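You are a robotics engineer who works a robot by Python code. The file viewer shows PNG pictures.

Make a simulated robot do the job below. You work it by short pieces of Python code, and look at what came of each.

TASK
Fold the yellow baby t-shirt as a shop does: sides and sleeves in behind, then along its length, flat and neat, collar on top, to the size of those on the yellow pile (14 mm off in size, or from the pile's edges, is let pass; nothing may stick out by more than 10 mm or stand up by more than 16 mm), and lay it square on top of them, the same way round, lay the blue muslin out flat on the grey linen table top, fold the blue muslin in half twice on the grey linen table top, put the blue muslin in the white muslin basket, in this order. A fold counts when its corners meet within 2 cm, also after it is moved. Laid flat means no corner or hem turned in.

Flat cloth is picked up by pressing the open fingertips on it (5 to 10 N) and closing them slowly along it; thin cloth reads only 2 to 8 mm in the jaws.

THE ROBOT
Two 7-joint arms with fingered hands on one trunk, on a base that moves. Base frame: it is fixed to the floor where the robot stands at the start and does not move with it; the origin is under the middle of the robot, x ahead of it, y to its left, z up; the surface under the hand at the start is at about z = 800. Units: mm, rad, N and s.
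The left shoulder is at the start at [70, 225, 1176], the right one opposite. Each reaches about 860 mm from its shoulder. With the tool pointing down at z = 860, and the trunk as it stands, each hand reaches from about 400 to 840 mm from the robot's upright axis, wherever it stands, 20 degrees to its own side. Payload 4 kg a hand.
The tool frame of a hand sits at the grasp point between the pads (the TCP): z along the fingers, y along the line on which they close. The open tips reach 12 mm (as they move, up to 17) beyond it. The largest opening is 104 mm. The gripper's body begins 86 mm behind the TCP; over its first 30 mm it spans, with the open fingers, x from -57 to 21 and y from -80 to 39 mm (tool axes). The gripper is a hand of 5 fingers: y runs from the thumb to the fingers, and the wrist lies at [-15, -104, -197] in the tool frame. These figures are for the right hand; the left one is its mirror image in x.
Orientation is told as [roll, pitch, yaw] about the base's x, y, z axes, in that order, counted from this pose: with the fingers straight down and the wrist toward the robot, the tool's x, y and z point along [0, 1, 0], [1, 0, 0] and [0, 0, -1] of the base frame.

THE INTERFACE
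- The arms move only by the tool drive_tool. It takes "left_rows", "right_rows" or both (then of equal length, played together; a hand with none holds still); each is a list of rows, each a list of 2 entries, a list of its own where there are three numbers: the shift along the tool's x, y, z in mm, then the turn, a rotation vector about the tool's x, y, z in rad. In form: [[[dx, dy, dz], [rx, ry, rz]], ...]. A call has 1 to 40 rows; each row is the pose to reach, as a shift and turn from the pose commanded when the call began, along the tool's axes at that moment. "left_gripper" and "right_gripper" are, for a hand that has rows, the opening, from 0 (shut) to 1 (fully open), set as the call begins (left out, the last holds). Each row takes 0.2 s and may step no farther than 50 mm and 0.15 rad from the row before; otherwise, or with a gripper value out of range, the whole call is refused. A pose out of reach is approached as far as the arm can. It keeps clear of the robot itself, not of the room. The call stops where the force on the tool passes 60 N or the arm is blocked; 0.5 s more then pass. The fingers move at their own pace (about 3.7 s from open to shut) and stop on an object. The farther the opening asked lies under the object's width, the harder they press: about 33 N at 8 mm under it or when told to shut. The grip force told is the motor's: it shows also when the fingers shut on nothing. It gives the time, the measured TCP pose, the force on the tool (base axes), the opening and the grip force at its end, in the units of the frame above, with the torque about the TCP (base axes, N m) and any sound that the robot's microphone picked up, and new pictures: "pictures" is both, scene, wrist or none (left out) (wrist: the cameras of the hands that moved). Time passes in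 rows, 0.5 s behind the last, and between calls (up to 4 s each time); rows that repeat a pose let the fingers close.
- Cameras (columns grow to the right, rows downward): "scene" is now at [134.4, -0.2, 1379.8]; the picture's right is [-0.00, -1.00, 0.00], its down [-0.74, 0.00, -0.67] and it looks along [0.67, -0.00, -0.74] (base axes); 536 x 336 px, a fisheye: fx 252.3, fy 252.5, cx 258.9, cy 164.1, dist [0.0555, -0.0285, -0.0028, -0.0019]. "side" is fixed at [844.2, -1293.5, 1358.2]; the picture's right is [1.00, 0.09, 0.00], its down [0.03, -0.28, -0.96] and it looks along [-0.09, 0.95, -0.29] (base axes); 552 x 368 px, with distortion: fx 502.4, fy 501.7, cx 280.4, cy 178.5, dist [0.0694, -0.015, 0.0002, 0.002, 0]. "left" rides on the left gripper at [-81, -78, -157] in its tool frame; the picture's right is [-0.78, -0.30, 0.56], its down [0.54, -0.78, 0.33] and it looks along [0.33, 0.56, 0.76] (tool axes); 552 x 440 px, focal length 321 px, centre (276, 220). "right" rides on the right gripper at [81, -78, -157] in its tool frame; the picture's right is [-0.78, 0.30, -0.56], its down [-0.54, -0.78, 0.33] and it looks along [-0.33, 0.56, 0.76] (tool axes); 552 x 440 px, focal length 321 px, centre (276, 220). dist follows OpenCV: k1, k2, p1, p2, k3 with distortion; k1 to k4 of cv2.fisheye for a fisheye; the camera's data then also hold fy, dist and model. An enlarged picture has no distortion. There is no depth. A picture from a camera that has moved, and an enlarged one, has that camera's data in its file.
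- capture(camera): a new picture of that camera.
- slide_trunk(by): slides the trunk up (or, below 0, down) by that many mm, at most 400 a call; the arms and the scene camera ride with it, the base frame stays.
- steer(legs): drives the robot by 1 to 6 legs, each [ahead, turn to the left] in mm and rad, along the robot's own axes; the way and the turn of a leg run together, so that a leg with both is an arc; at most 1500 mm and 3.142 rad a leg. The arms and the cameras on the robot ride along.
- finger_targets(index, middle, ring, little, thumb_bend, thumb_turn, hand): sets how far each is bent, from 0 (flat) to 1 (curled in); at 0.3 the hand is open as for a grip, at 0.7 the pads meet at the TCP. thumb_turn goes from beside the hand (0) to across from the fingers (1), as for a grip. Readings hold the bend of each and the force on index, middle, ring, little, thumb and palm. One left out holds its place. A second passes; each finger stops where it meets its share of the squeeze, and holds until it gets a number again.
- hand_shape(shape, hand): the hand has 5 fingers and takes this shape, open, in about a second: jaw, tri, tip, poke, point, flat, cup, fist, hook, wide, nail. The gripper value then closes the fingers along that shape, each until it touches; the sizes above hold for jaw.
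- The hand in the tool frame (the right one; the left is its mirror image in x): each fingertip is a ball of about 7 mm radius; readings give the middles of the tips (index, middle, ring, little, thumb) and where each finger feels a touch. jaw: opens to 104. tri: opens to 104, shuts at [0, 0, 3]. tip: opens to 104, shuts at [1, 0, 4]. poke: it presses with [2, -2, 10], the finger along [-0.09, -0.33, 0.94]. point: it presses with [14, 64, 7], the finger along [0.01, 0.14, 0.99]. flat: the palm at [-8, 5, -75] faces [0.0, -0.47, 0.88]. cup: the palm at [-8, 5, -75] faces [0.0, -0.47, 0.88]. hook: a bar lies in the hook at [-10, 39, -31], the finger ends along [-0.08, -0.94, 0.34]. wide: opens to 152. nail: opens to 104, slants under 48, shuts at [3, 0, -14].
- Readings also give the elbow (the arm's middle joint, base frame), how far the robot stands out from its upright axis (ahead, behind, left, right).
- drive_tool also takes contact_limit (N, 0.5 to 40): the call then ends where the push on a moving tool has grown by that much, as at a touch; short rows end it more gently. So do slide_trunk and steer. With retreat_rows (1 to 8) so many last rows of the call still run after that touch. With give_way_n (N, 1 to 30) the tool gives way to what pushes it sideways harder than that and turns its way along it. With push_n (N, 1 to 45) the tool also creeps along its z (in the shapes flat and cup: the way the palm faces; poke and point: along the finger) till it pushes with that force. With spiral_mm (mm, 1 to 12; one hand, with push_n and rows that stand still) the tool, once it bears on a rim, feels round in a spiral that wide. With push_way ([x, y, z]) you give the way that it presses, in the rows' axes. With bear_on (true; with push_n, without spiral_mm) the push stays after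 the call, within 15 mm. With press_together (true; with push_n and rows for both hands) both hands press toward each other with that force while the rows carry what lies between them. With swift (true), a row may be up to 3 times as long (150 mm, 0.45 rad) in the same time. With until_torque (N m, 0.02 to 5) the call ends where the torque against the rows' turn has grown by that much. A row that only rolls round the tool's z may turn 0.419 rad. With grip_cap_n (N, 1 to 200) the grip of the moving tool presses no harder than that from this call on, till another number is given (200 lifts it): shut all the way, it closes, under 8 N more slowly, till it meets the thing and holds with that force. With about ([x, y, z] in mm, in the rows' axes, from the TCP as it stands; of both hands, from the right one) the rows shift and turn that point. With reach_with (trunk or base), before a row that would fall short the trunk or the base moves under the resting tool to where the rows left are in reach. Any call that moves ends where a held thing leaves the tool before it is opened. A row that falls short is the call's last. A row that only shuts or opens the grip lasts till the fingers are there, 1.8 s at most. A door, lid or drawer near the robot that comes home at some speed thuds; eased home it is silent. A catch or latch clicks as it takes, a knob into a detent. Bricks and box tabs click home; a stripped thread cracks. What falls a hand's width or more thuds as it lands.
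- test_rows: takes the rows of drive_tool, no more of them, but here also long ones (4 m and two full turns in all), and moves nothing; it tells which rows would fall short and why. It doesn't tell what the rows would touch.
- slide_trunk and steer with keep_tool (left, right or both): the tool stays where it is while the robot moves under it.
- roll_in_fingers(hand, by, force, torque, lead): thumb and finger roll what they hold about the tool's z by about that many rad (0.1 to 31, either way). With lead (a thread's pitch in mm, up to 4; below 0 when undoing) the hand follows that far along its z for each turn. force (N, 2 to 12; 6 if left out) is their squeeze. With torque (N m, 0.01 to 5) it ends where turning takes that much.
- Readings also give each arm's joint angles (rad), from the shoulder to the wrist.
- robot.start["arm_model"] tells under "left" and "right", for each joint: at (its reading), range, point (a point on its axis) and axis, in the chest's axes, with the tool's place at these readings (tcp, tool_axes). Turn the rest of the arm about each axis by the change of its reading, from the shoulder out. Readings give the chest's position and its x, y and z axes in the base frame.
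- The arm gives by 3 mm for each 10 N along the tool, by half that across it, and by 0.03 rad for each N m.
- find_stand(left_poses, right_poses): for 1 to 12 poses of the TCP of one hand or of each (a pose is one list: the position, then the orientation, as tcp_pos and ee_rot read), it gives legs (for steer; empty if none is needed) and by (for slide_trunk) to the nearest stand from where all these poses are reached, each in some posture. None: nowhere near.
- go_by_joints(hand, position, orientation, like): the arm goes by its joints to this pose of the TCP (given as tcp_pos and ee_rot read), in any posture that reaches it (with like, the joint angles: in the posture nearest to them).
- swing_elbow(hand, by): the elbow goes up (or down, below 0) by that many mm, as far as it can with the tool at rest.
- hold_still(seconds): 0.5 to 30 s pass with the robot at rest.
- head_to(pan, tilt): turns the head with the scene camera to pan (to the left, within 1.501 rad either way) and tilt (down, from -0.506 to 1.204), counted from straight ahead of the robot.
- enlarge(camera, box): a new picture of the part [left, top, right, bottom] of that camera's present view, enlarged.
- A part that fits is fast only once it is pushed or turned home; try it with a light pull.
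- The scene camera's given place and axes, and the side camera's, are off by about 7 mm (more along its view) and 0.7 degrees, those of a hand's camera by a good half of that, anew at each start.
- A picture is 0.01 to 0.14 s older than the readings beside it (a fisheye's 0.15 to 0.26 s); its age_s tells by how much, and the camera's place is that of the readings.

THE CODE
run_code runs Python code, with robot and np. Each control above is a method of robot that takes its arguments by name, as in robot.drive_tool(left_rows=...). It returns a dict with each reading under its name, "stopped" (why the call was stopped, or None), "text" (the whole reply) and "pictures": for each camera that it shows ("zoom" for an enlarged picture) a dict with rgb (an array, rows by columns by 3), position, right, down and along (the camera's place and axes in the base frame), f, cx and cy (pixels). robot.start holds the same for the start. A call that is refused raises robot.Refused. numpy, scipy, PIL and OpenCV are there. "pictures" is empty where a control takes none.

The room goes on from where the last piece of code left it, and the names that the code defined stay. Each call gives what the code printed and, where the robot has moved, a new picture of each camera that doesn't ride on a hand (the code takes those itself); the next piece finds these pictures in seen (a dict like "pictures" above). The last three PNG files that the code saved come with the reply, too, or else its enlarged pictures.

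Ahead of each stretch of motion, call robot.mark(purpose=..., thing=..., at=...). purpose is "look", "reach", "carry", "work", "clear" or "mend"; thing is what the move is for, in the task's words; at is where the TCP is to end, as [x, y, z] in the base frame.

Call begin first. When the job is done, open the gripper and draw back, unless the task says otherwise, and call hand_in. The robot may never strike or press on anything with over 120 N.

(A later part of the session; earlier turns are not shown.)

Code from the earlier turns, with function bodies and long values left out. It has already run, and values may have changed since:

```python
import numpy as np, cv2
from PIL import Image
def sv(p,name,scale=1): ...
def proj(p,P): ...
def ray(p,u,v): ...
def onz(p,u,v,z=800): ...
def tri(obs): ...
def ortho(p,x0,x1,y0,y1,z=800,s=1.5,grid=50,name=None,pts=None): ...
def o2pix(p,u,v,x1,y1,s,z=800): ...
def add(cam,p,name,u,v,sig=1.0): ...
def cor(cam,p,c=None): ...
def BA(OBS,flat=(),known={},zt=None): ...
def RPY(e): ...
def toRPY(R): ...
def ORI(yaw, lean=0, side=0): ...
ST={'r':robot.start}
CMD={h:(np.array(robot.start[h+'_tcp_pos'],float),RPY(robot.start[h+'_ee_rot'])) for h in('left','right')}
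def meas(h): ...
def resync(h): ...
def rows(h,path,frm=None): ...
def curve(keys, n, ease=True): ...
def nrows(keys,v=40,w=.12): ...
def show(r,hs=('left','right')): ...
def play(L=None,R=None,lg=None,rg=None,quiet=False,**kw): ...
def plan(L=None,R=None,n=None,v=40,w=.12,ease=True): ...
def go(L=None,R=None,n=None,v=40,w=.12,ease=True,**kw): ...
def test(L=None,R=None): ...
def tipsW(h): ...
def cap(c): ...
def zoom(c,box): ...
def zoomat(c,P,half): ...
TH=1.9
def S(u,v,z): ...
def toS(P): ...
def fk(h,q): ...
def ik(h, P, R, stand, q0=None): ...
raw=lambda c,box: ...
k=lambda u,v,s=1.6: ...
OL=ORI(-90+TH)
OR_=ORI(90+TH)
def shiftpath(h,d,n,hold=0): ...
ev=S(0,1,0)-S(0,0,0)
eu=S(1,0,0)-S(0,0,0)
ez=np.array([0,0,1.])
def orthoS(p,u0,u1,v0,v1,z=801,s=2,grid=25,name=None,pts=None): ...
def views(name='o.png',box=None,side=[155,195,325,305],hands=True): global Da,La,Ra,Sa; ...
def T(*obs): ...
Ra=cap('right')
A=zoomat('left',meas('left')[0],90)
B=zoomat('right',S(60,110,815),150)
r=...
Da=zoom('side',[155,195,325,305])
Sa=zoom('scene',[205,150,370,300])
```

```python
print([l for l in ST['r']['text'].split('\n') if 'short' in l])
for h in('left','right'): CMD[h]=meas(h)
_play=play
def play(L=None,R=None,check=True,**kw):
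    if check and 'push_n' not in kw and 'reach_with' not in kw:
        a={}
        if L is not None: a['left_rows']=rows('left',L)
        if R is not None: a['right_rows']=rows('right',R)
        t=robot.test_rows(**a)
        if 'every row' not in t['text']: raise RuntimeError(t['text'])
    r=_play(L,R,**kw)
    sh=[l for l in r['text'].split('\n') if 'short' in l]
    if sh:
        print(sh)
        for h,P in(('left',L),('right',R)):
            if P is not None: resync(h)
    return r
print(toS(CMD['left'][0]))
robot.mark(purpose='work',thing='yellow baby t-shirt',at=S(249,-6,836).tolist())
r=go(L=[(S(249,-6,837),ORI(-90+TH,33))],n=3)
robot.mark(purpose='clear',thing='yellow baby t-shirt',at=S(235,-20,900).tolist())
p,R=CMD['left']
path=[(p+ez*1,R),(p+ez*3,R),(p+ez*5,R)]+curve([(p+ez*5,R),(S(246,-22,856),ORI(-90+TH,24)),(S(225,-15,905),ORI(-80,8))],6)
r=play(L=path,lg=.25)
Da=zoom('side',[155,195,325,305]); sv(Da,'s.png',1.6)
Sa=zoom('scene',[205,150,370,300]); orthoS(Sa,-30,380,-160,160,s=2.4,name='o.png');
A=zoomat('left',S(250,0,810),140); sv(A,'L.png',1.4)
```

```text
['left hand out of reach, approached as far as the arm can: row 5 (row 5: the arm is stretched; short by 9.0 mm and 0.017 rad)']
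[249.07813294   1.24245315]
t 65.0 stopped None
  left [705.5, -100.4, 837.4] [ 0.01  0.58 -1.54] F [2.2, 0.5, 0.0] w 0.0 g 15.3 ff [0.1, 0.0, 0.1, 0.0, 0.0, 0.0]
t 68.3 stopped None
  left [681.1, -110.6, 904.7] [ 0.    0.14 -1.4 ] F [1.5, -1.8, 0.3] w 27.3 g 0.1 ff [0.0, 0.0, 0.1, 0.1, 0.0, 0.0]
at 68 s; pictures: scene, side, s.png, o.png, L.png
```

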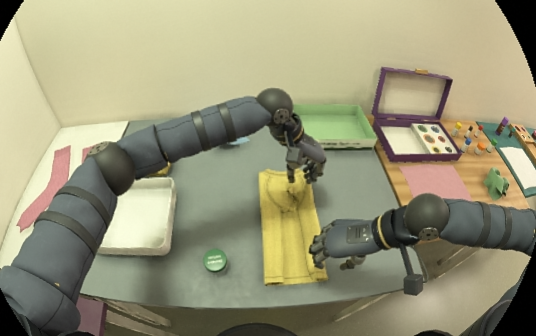

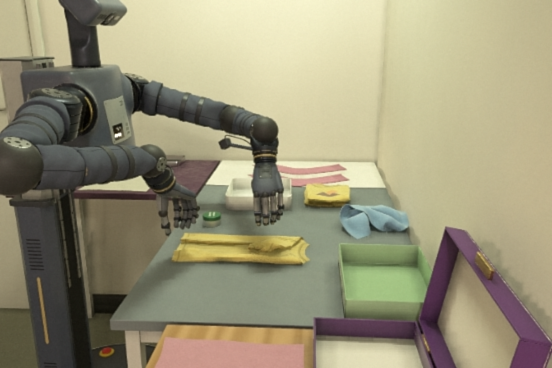

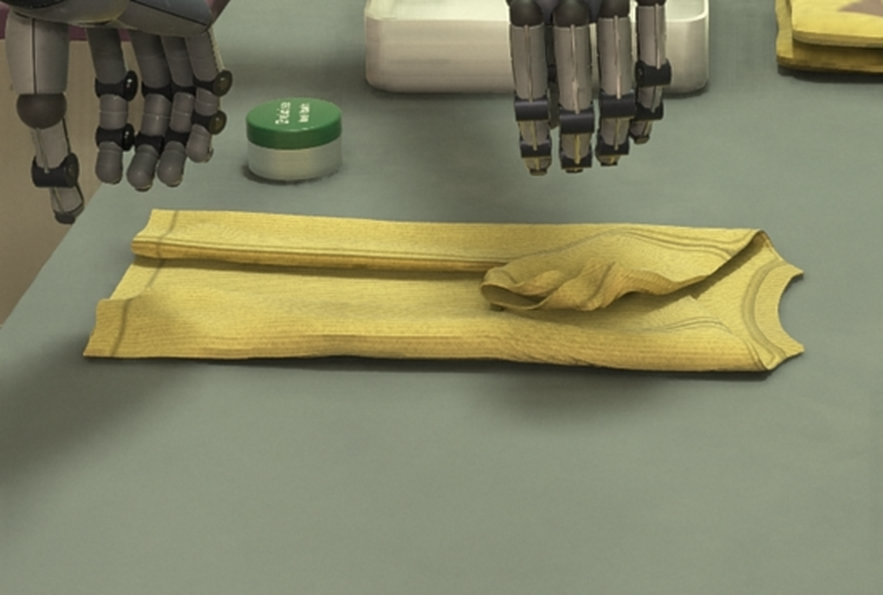

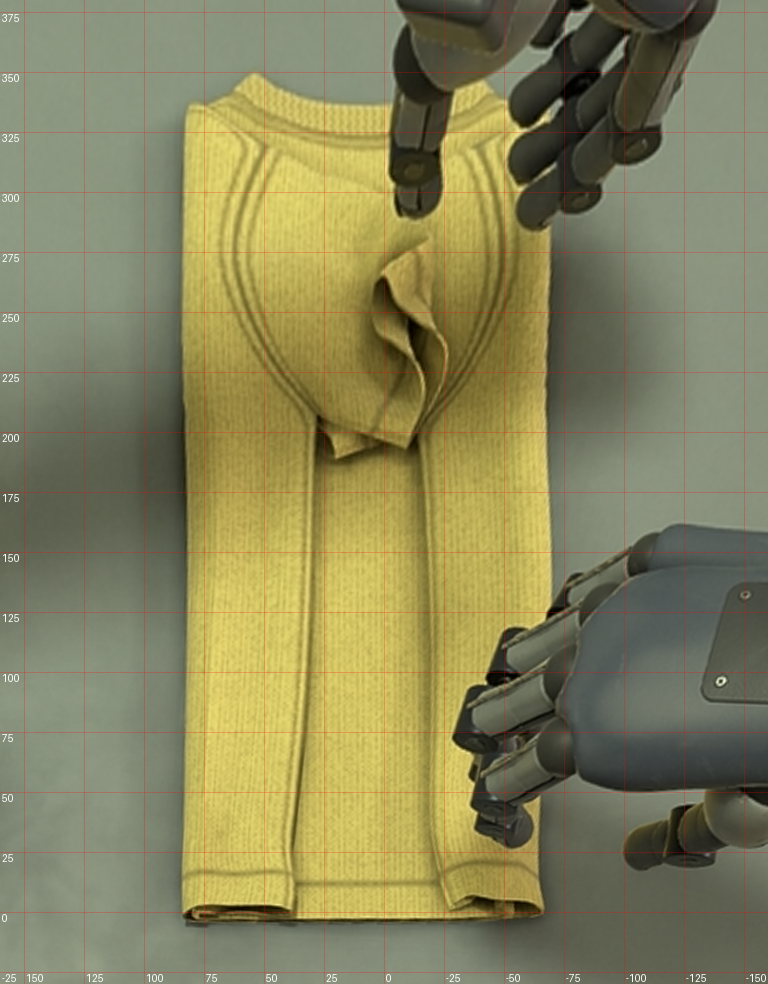

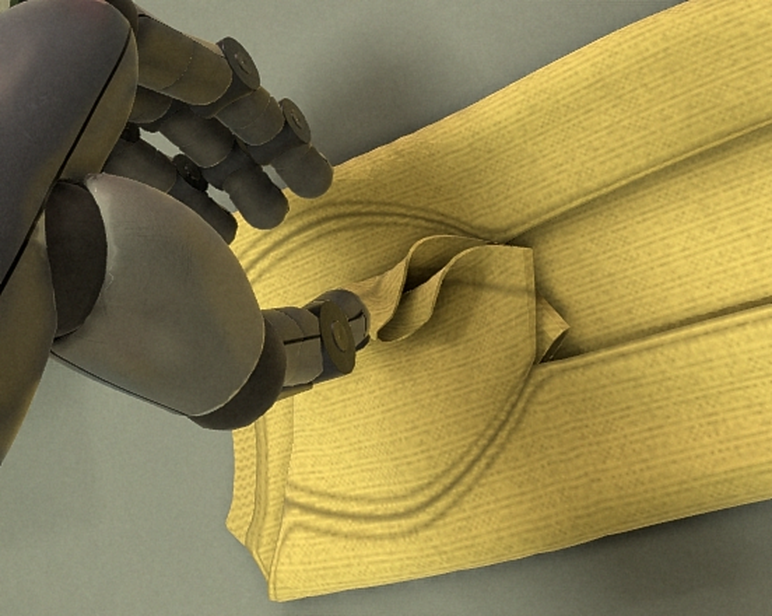

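```python
B=zoomat('scene',S(250,0,815),22); sv(B,'a.png',1.5)
C=zoomat('side',S(250,0,815),36); sv(C,'s.png',1.6)
D=zoomat('right',S(250,0,815),70); sv(D,'R.png',1.5)
```

```text
at 68 s; pictures: a.png, s.png, R.png
```

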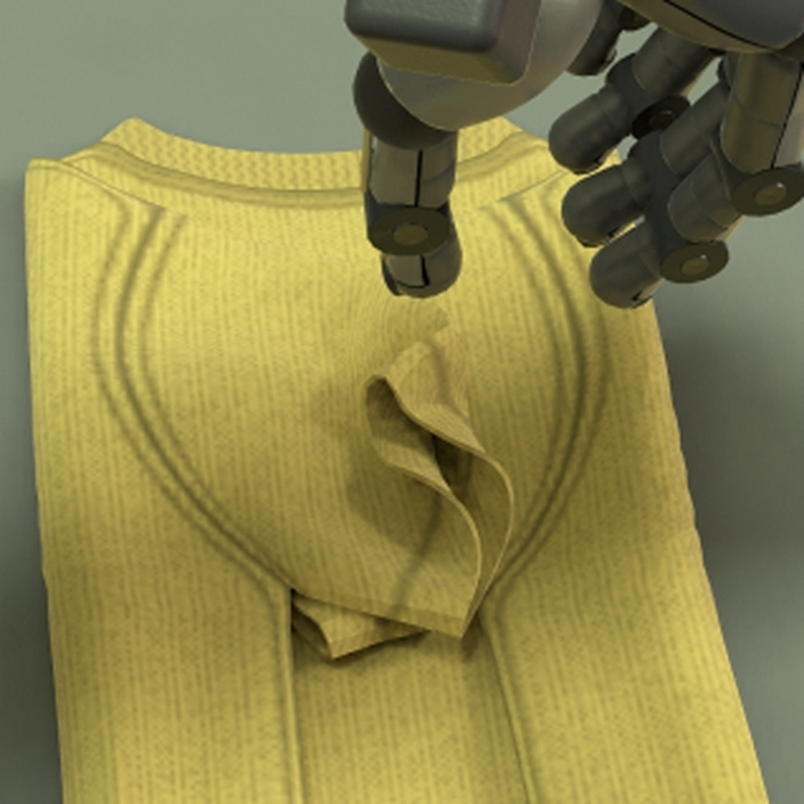

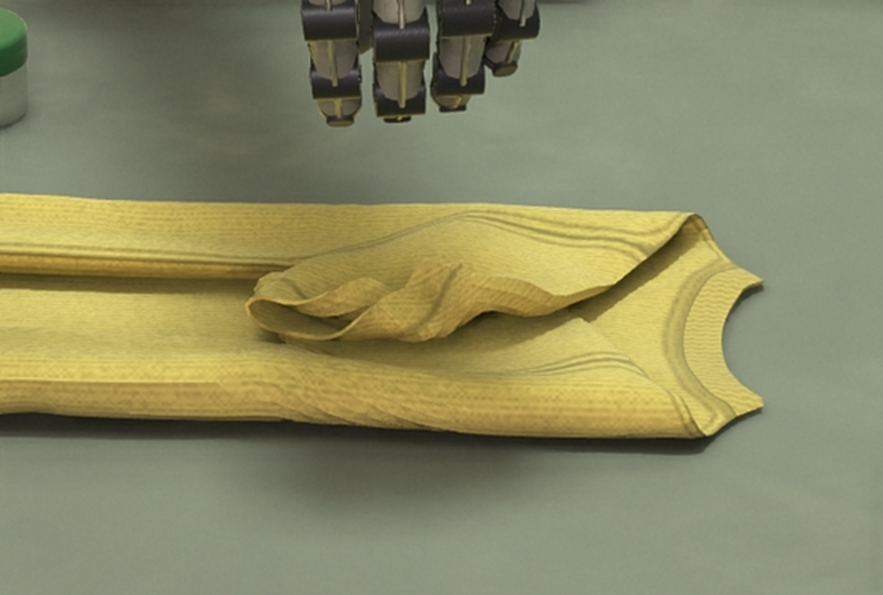

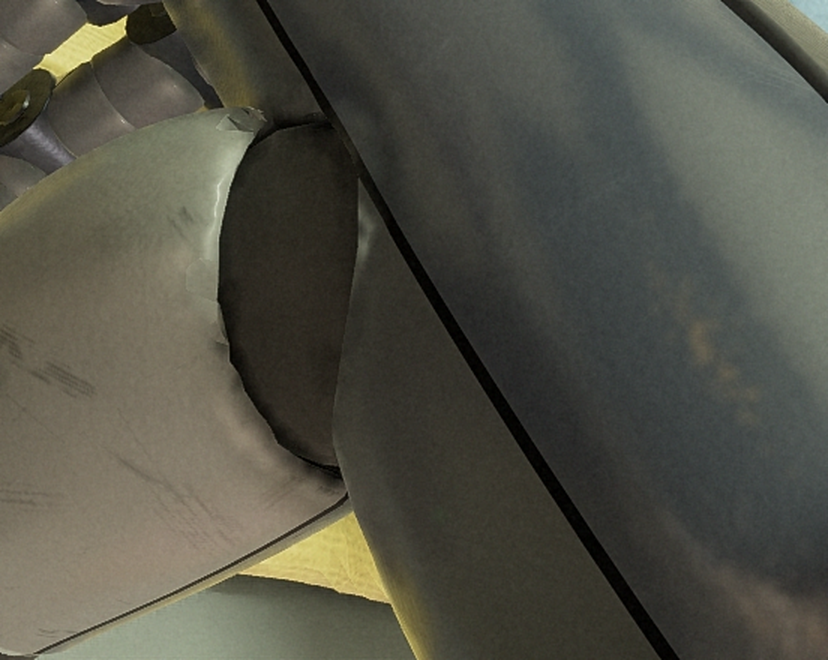

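```python
print(T((B,383,376,1.5),(C,420,262,1.6)),T((B,464,636,1.5),(C,250,305,1.6)),T((B,30,160,1.5),(C,693,214,1.6)))
O15=ORI(-90+TH,15); f=lambda v,z:(S(243,v+19.3,z+9.3),O15)
robot.mark(purpose='mend',thing='yellow baby t-shirt',at=f(-40,816)[0].tolist())
r=go(L=[f(30,862),f(31,831),f(5,826),f(-25,821),f(-40,816)],n=14)
Da=zoomat('side',S(250,0,815),45); sv(Da,'s.png',1.6)
Sa=zoom('scene',[205,150,370,300]); orthoS(Sa,-30,380,-160,160,s=2.4,name='o.png');
A=zoomat('left',S(250,0,810),120); sv(A,'L.png',1.4)
```

```text
(array([244. ,   3.7, 827.1]), array([2., 2.])) (array([187.9,  -7.2, 813.3]), array([1.9, 1.9])) (array([326.9,  81.3, 811.7]), array([0., 0.]))
t 71.5 stopped None
  left [700.0, -115.4, 825.5] [ 0.    0.26 -1.54] F [1.7, 1.3, 1.1] w 27.3 g 0.0 ff [0.0, 0.0, 0.1, 0.0, 0.0, 0.0]
at 71 s; pictures: scene, side, s.png, o.png, L.png
```

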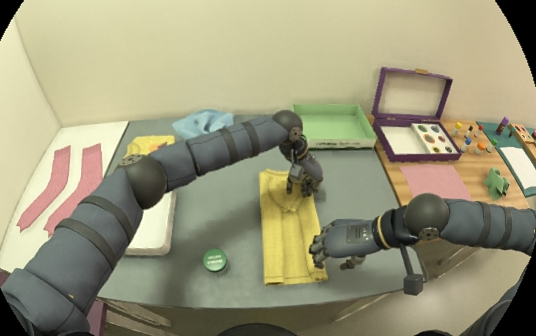

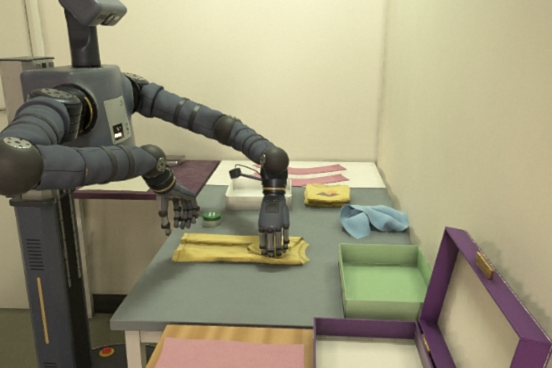

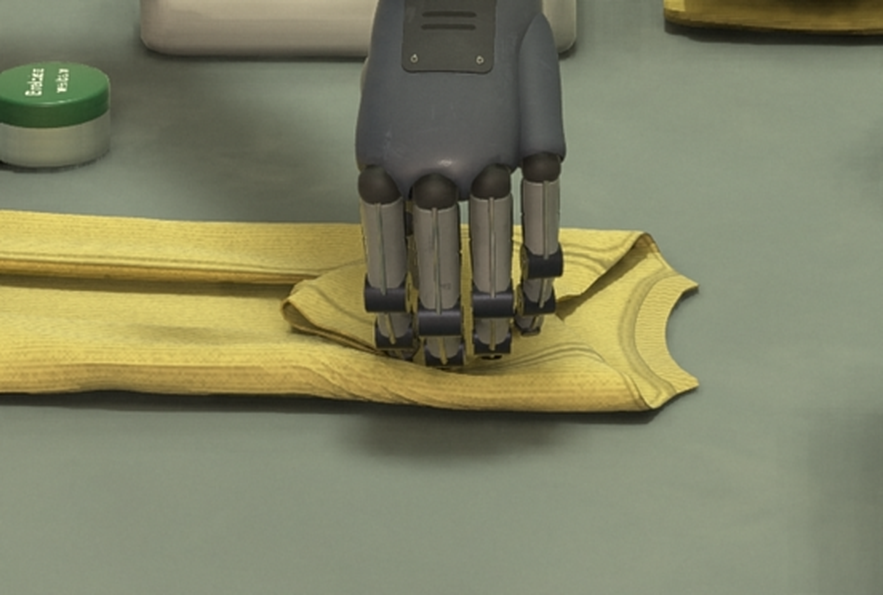

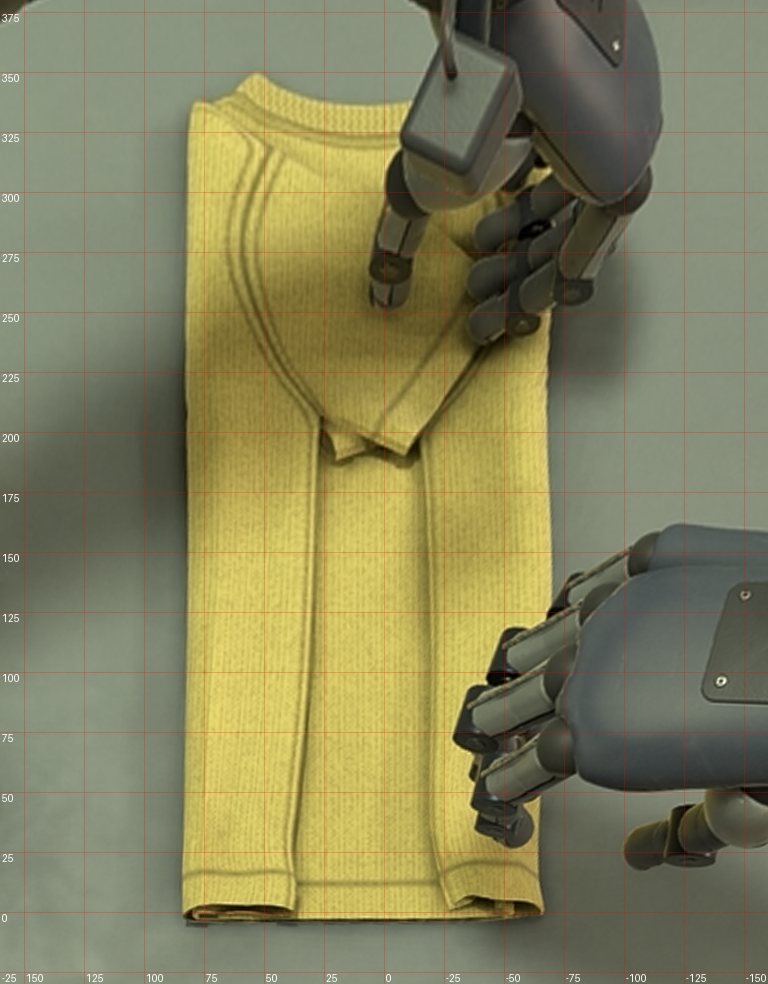

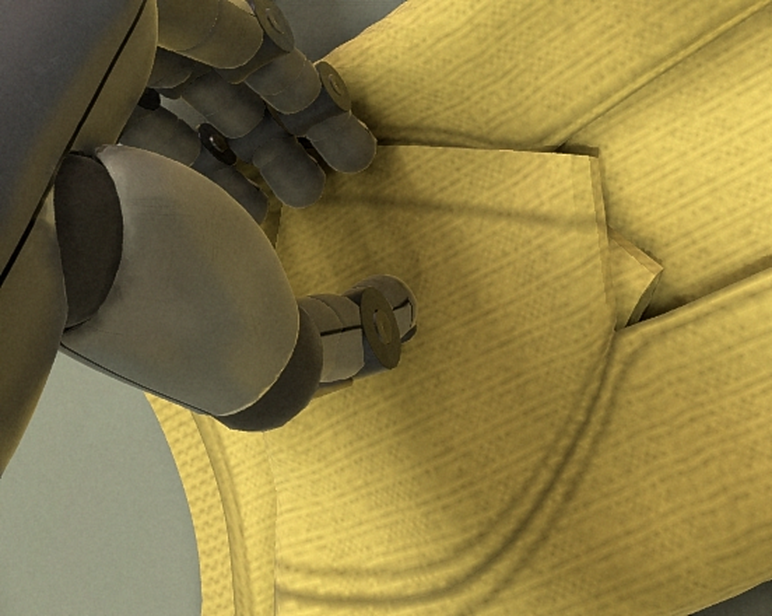

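```python
r=go(L=[(S(243,-19,817),OL)],n=3)
O0=ORI(TH)
robot.mark(purpose='reach',thing='yellow baby t-shirt',at=S(22,14,830).tolist())
pl=plan(L=[(S(243,-19,850),OL),(S(220,60,930),ORI(-75)),(S(170,240,965),ORI(-45))],R=[(S(12,-30,885),ORI(50)),(S(21,8,860),ORI(12)),(S(22,14,832),O0)],v=40)
print(len(pl['L']))
r=play(**pl,rg=.31)
print(toS(tipsW('right')).round(1).tolist(),tipsW('right')[:,2].round(1),r['right_elbow'],r['right_joint angles'])
Da=zoom('side',[155,195,325,305]); sv(Da,'s.png',1.6)
Sa=zoom('scene',[205,150,370,300]); orthoS(Sa,-30,380,-160,160,s=2.4,name='o.png');
Ra=cap('right'); sv(Ra,'R.png',1.5)
```

```text
t 72.6 stopped None
  left [700.0, -113.8, 817.8] [ 0.01  0.   -1.54] F [0.4, 0.3, 2.5] w 27.3 g 0.0 ff [0.1, 0.0, 0.0, 0.0, 0.0, 0.0]
15
Traceback (most recent call last):
  File "code39", line 7, in <module>
    r=play(**pl,rg=.31)
  File "code36", line 11, in play
    if 'every row' not in t['text']: raise RuntimeError(t['text'])
                                     ^^^^^^^^^^^^^^^^^^^^^^^^^^^^^
RuntimeError: right hand would fall short: row 3, 4, 5, 6, 7, 8, 9, 10, 11, 12, 13, 14, 15 (row 3: joint 4 at its end (1 is at the shoulder); short by 6.0 mm and 0.105 rad; the last pose is in reach with the trunk moved by 50.0 mm; with reach_with the robot looks for a place from which the rows are in reach)
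left fingertips at the last pose, as now bent (base frame): [[629.0, 124.0, 961.0], [641.0, 136.0, 961.0], [653.0, 148.0, 964.0], [665.0, 157.0, 977.0], [604.0, 158.0, 962.0]]
right fingertips at the last pose, as now bent (base frame): [[501.0, -82.0, 828.0], [502.0, -99.0, 828.0], [503.0, -116.0, 832.0], [504.0, -130.0, 844.0], [454.0, -89.0, 829.0]]
at 73 s; pictures: scene, side
```

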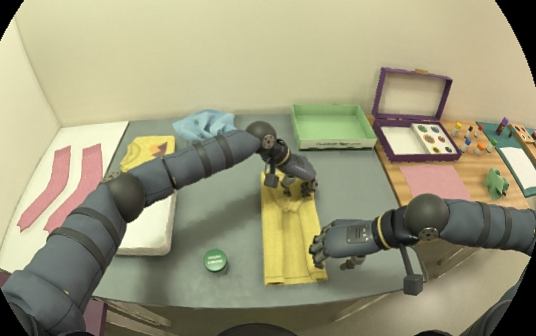

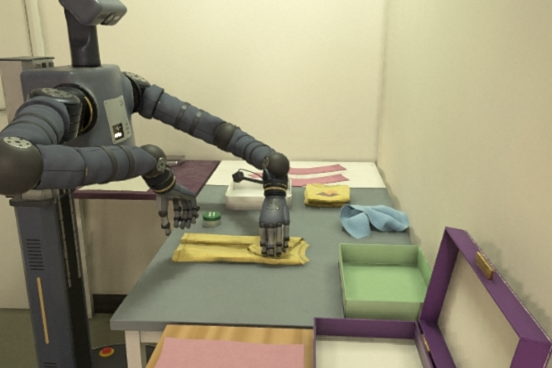

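```python
robot.mark(purpose='clear',thing='yellow baby t-shirt',at=S(243,-19,897).tolist())
r=robot.slide_trunk(by=80); ST['r']=r; show(r); print(r['chest position'])
for h in('left','right'): CMD[h]=meas(h)
pl=plan(L=[(S(220,70,945),ORI(-75)),(S(170,240,975),ORI(-45))],R=[(S(30,5,895),ORI(35)),(S(24,14,855),ORI(8)),(S(22,14,832),O0)],v=40)
t=test(**pl)
arc=[(S(22,14,813),O0),(S(48,14,845),O0),(S(85,14,893),ORI(TH,6)),(S(175,14,925),ORI(TH,20)),(S(255,14,892),ORI(TH,32)),(S(295,14,840),ORI(TH,40))]
t=test(L=[pl['L'][-1]]*7,R=[pl['R'][-1]]+arc)
Da=zoom('side',[155,195,325,305]); sv(Da,'s.png',1.6)
```

```text
t 74.1 stopped None
  left [700.4, -114.3, 896.0] [ 0.    0.   -1.54] F [1.2, -0.7, 0.1] w 25.9 g 0.1 ff [0.0, 0.0, 0.1, 0.0, 0.0, 0.0]
  right [467.4, -157.4, 969.3] [0.01 0.   1.32] F [0.5, -1.7, 0.9] w 32.9 g 0.1 ff [0.0, 0.0, 0.1, 0.1, 0.0, 0.1]
[165.1, -0.3, 1255.3]
every row is in reach
left fingertips at the last pose, as now bent (base frame): [[628.0, 125.0, 971.0], [640.0, 137.0, 972.0], [653.0, 148.0, 975.0], [664.0, 158.0, 988.0], [603.0, 158.0, 973.0]]
right fingertips at the last pose, as now bent (base frame): [[501.0, -82.0, 829.0], [503.0, -99.0, 829.0], [503.0, -116.0, 833.0], [505.0, -131.0, 845.0], [454.0, -89.0, 830.0]]
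right hand would fall short: row 1 (row 1: joint 4 at its end (1 is at the shoulder); short by 136.0 mm and 1.152 rad; another posture of the arm reaches the last pose; with reach_with the robot looks for a place from which the rows are in reach)
left fingertips at the last pose, as now bent (base frame): [[628.0, 125.0, 971.0], [640.0, 137.0, 972.0], [653.0, 148.0, 975.0], [664.0, 158.0, 988.0], [603.0, 158.0, 973.0]]
right fingertips at the last pose, as now bent (base frame): [[766.0, -73.0, 824.0], [767.0, -90.0, 823.0], [771.0, -107.0, 826.0], [780.0, -121.0, 835.0], [731.0, -80.0, 855.0]]
at 74 s; pictures: scene, side, s.png
```

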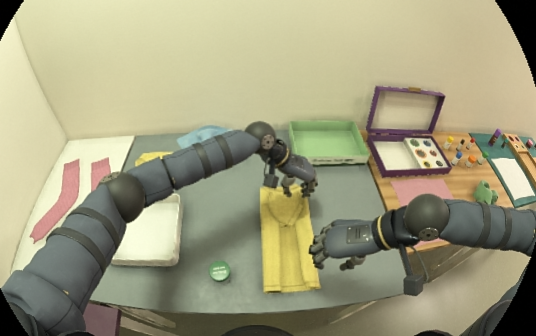

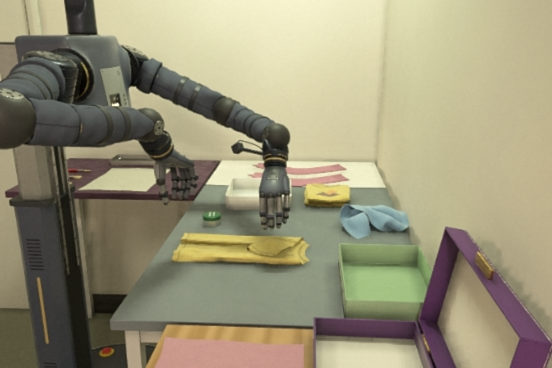

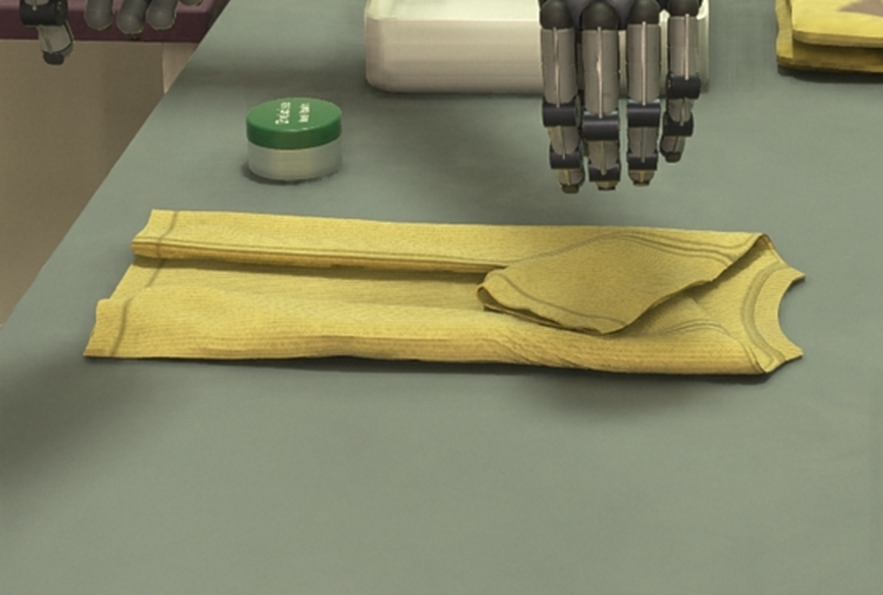

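```python
robot.mark(purpose='reach',thing='yellow baby t-shirt',at=S(22,14,832).tolist())
r=play(**pl,rg=.31)
print(toS(tipsW('right')).round(1).tolist(),tipsW('right')[:,2].round(1),r['right_elbow'],r['right_joint angles'])
t=test(R=curve([CMD['right']]+arc,30))
Sa=zoom('scene',[215,165,355,305]); orthoS(Sa,-30,380,-160,160,s=2.4,name='o.png');
Ra=cap('right'); sv(Ra,'R.png',1.5); orthoS(Ra,-30,150,-90,110,s=4,grid=10,z=802,name='b.png');
```

```text
t 77.6 stopped None
  left [617.9, 142.8, 975.4] [-0.   -0.   -0.79] F [1.9, -0.8, 1.1] w 25.9 g 0.1 ff [0.0, 0.0, 0.1, 0.1, 0.0, 0.1]
  right [477.6, -88.2, 832.3] [ 0.   -0.    0.03] F [0.3, 0.0, 0.5] w 32.9 g 0.0 ff [0.0, 0.0, 0.1, 0.1, 0.0, 0.0]
[[44.3, 20.7], [46.3, 2.5], [45.5, -14.1], [46.5, -29.2], [-2.6, 14.2]] [828.  828.5 832.2 844.1 828.8] [377.0, -418.0, 1028.0] [0.557, 0.684, -1.578, 2.328, -0.096, -1.625, 1.548]
every row is in reach
right fingertips at the last pose, as now bent (base frame): [[766.0, -73.0, 824.0], [768.0, -90.0, 823.0], [771.0, -107.0, 826.0], [780.0, -121.0, 835.0], [731.0, -80.0, 855.0]]
at 78 s; pictures: scene, side, o.png, R.png, b.png
```

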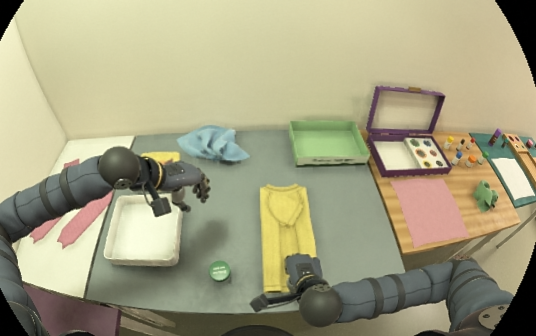

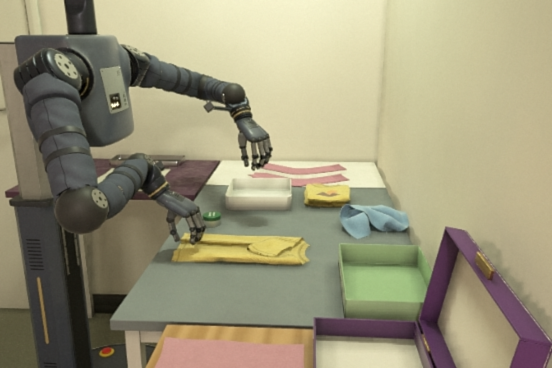

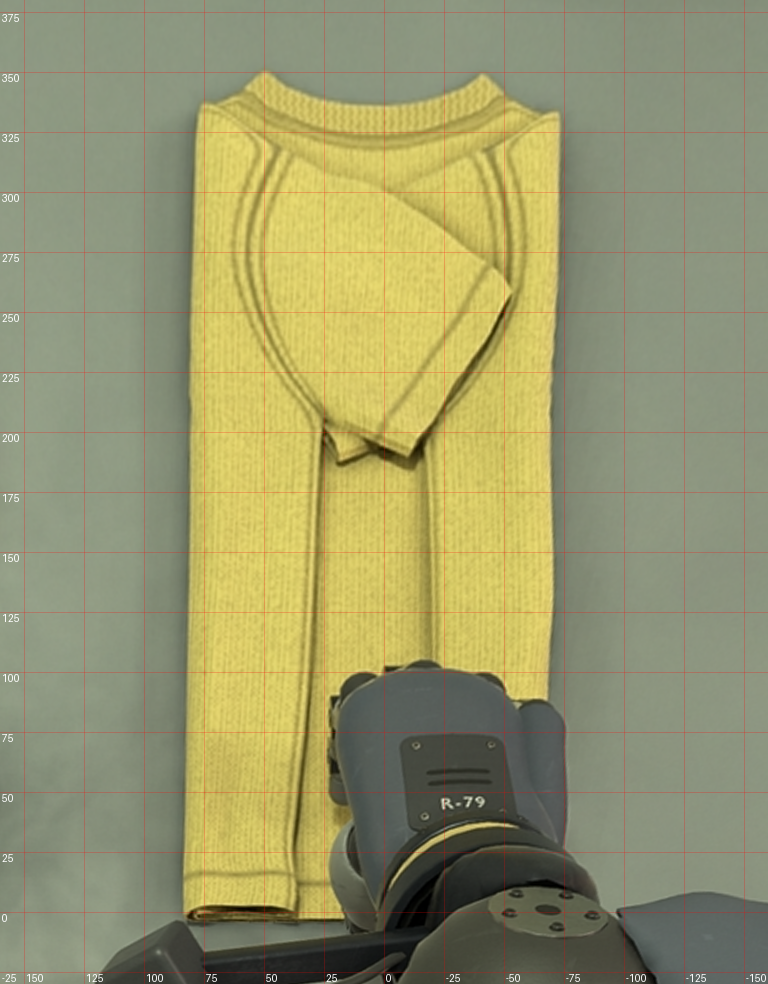

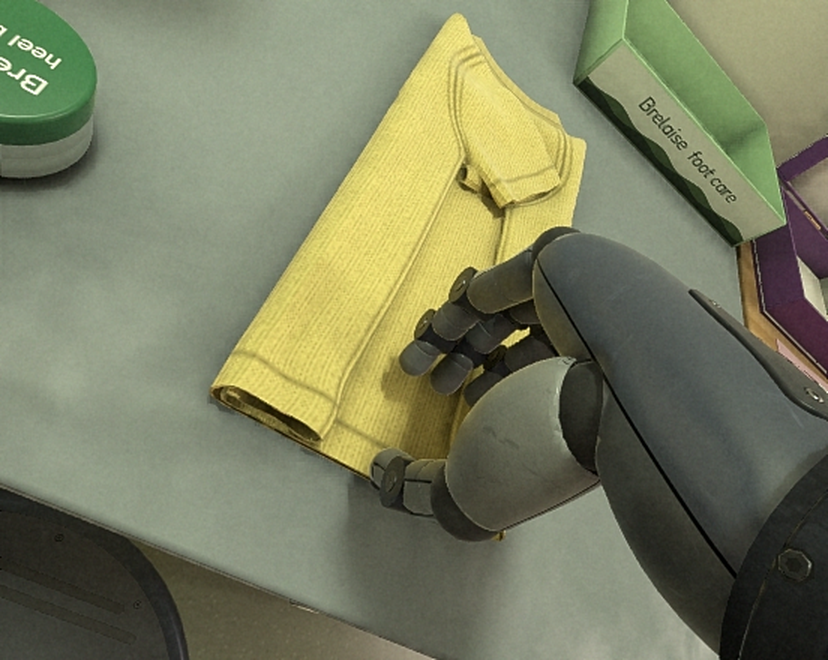

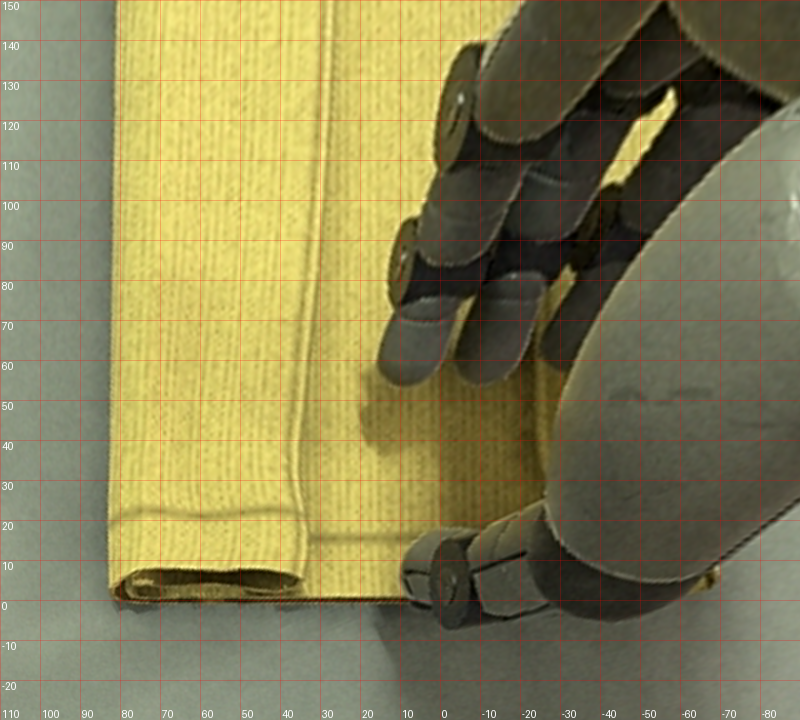

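```python
r=go(R=[(S(27,15,814.5),O0)],n=3)
robot.mark(purpose='work',thing='yellow baby t-shirt',at=S(44,15,813).tolist())
r=play(R=[CMD['right']]*3,push_n=8)
r=play(R=shiftpath('right',eu*17,6,2),rg=0,push_n=8,grip_cap_n=15)
print(r['right_fingertips'],toS(tipsW('right')).round(1).tolist())
A=zoomat('right',meas('right')[0],130)
robot.mark(purpose='work',thing='yellow baby t-shirt',at=S(80,14,885).tolist())
r=go(R=[(S(52,15,845),O0),(S(80,14,885),ORI(TH,6))],n=5)
B=cap('right')
Image.fromarray(np.hstack([A['rgb'],B['rgb']])).save('LR.png')
Da=zoom('side',[155,175,325,285]); sv(Da,'s.png',1.6)
La=cap('left'); sv(La,'L.png',1.5)
```

```text
t 78.5 stopped None
  right [483.6, -87.4, 815.1] [ 0.   -0.    0.03] F [0.2, -0.5, 1.6] w 32.9 g 0.0 ff [0.0, 0.0, 0.1, 0.0, 0.0, 0.0]
t 79.4 stopped None
  right [483.8, -87.2, 813.2] [ 0.   -0.    0.03] F [-0.7, -1.8, 6.9] w 33.2 g 0.1 ff [0.1, 0.0, 0.1, 0.0, 0.0, 0.1]
t 81.5 stopped None
  right [500.7, -86.3, 813.6] [ 0.   -0.    0.04] F [-0.9, -1.0, 6.1] w 0.0 g 15.1 ff [0.0, 0.1, 0.0, 0.1, 0.0, 0.0]
[[6.7, 0.5, 4.2], [-10.9, -0.7, 4.2], [-28.2, 0.7, 1.3], [-43.0, 2.4, -12.3], [0.3, -12.3, 3.1]] [[45.2, 22.1], [44.1, 4.5], [45.5, -12.8], [47.2, -27.6], [32.4, 15.7]]
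t 83.7 stopped None
  right [535.7, -87.6, 883.8] [-0.    0.11  0.03] F [1.0, -0.4, 1.0] w 0.0 g 15.5 ff [0.0, 0.0, 0.0, 0.1, 0.1, 0.0]
at 84 s; pictures: scene, side, LR.png, s.png, L.png
```

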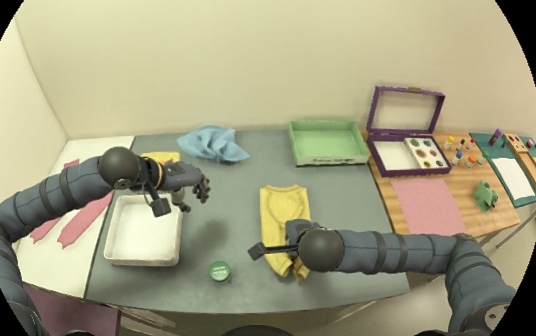

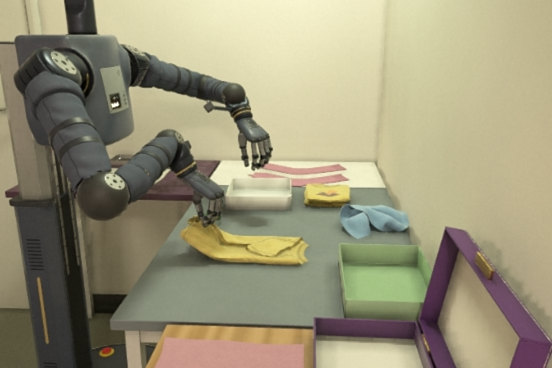

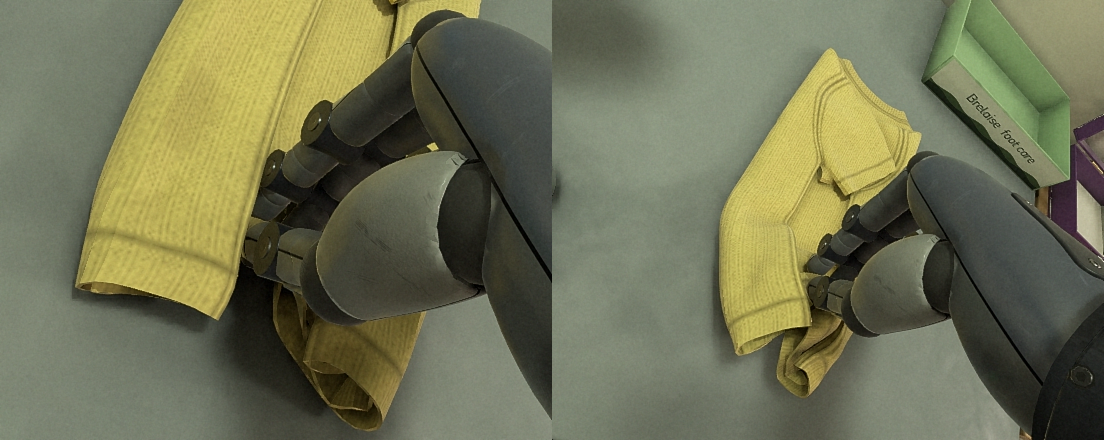

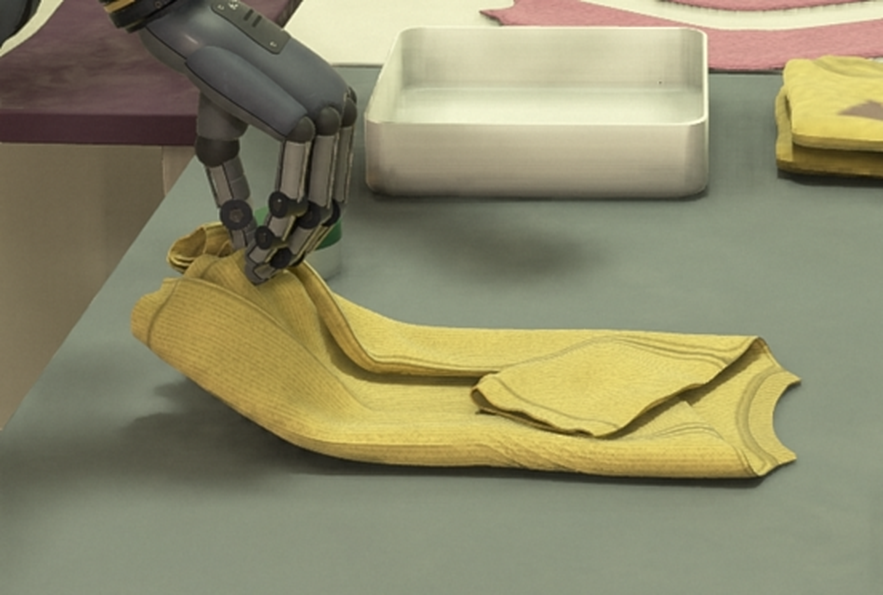

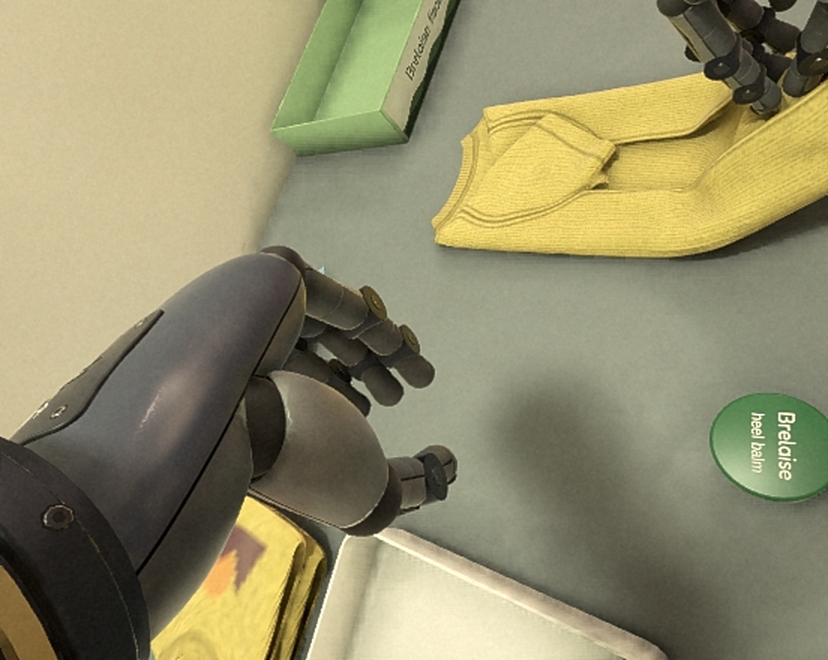

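```python
robot.mark(purpose='work',thing='yellow baby t-shirt',at=S(270,8,880).tolist())
r=go(R=[(S(120,13,920),ORI(TH,14)),(S(178,11,930),ORI(TH,25)),(S(235,9,912),ORI(TH-1,37)),(S(272,8,880),ORI(TH-1,46))],n=9)
B=cap('right'); La=cap('left')
Image.fromarray(np.hstack([La['rgb'],B['rgb']])).save('LR.png')
Da=zoom('side',[195,175,325,285]); sv(Da,'s.png',1.6)
Sa=zoom('scene',[215,165,355,305]); orthoS(Sa,80,380,-160,160,s=2.4,name='o.png');
```

```text
t 86.3 stopped None
  right [727.7, -87.1, 879.1] [0.   0.8  0.02] F [1.7, -0.6, 1.5] w 0.0 g 14.8 ff [0.1, 0.0, 0.0, 0.0, 0.0, 0.1]
at 87 s; pictures: scene, side, LR.png, s.png, o.png
```

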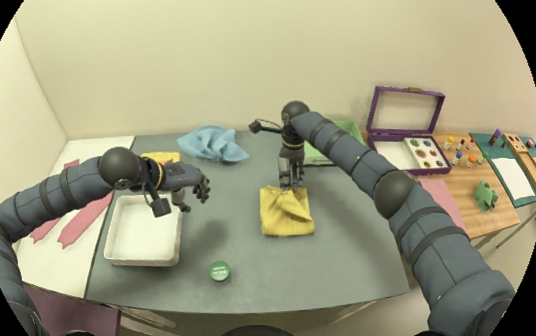

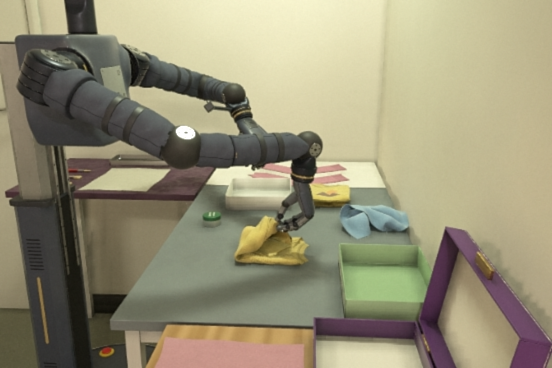

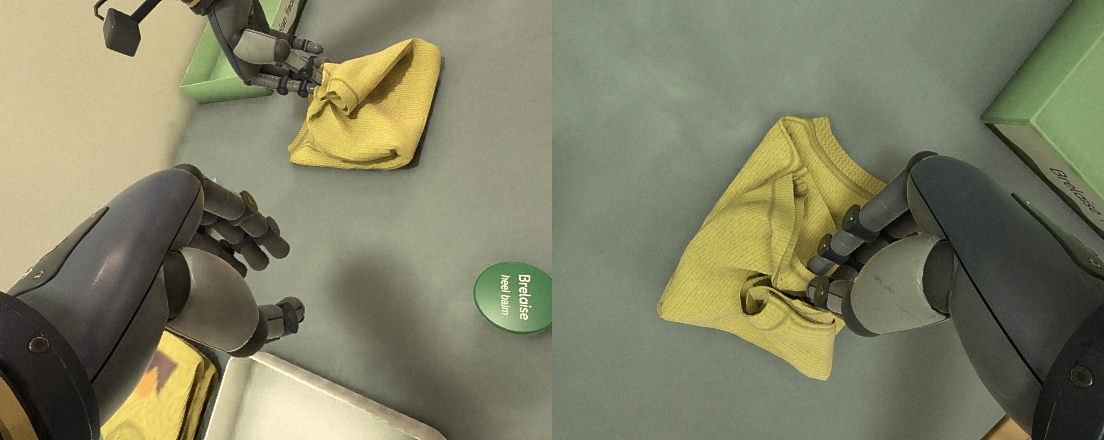

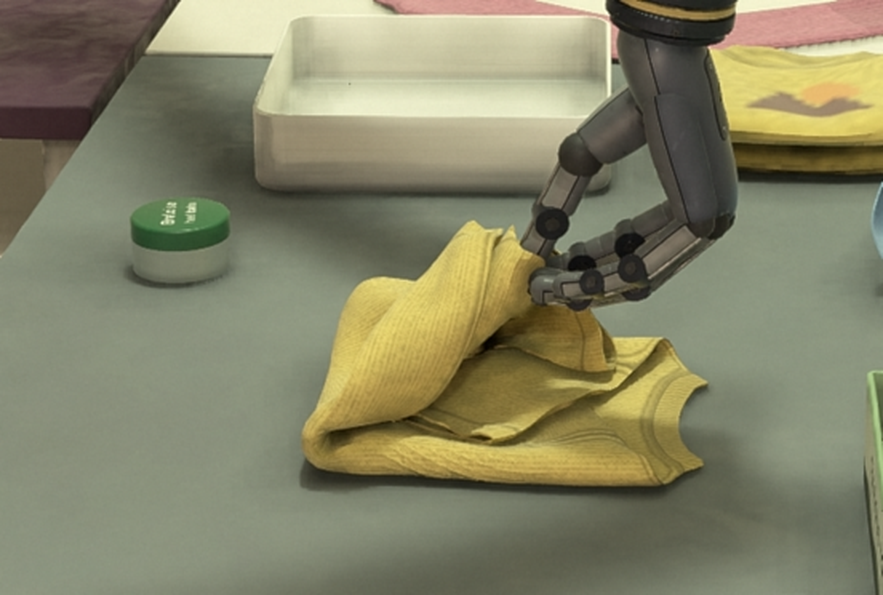

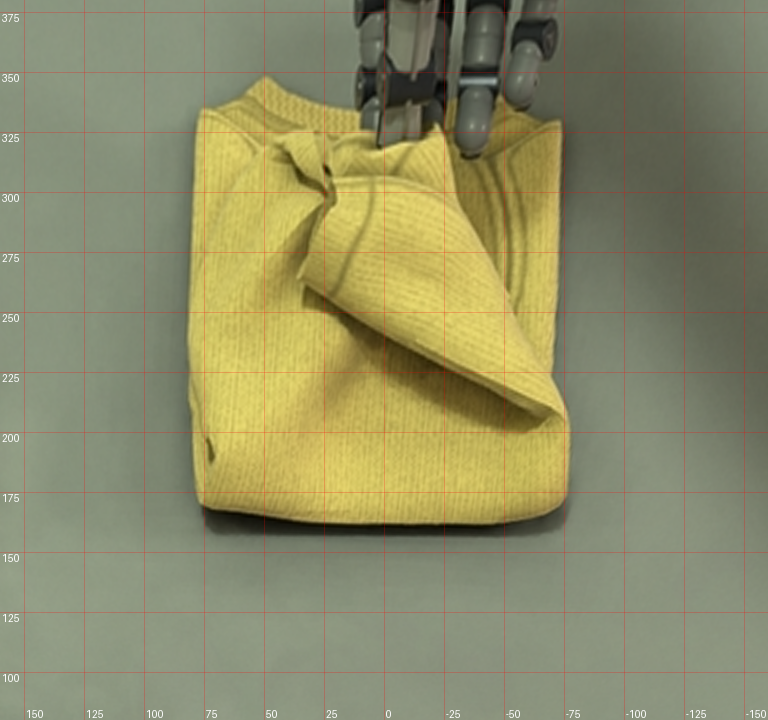

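```python
A=zoomat('left',S(250,0,840),85); sv(A,'L.png',1.6)
B=zoomat('right',S(250,20,850),130); sv(B,'R.png',1.6)
C=zoomat('scene',S(250,0,840),32); sv(C,'a.png',1.5)
```

```text
at 87 s; pictures: L.png, R.png, a.png
```

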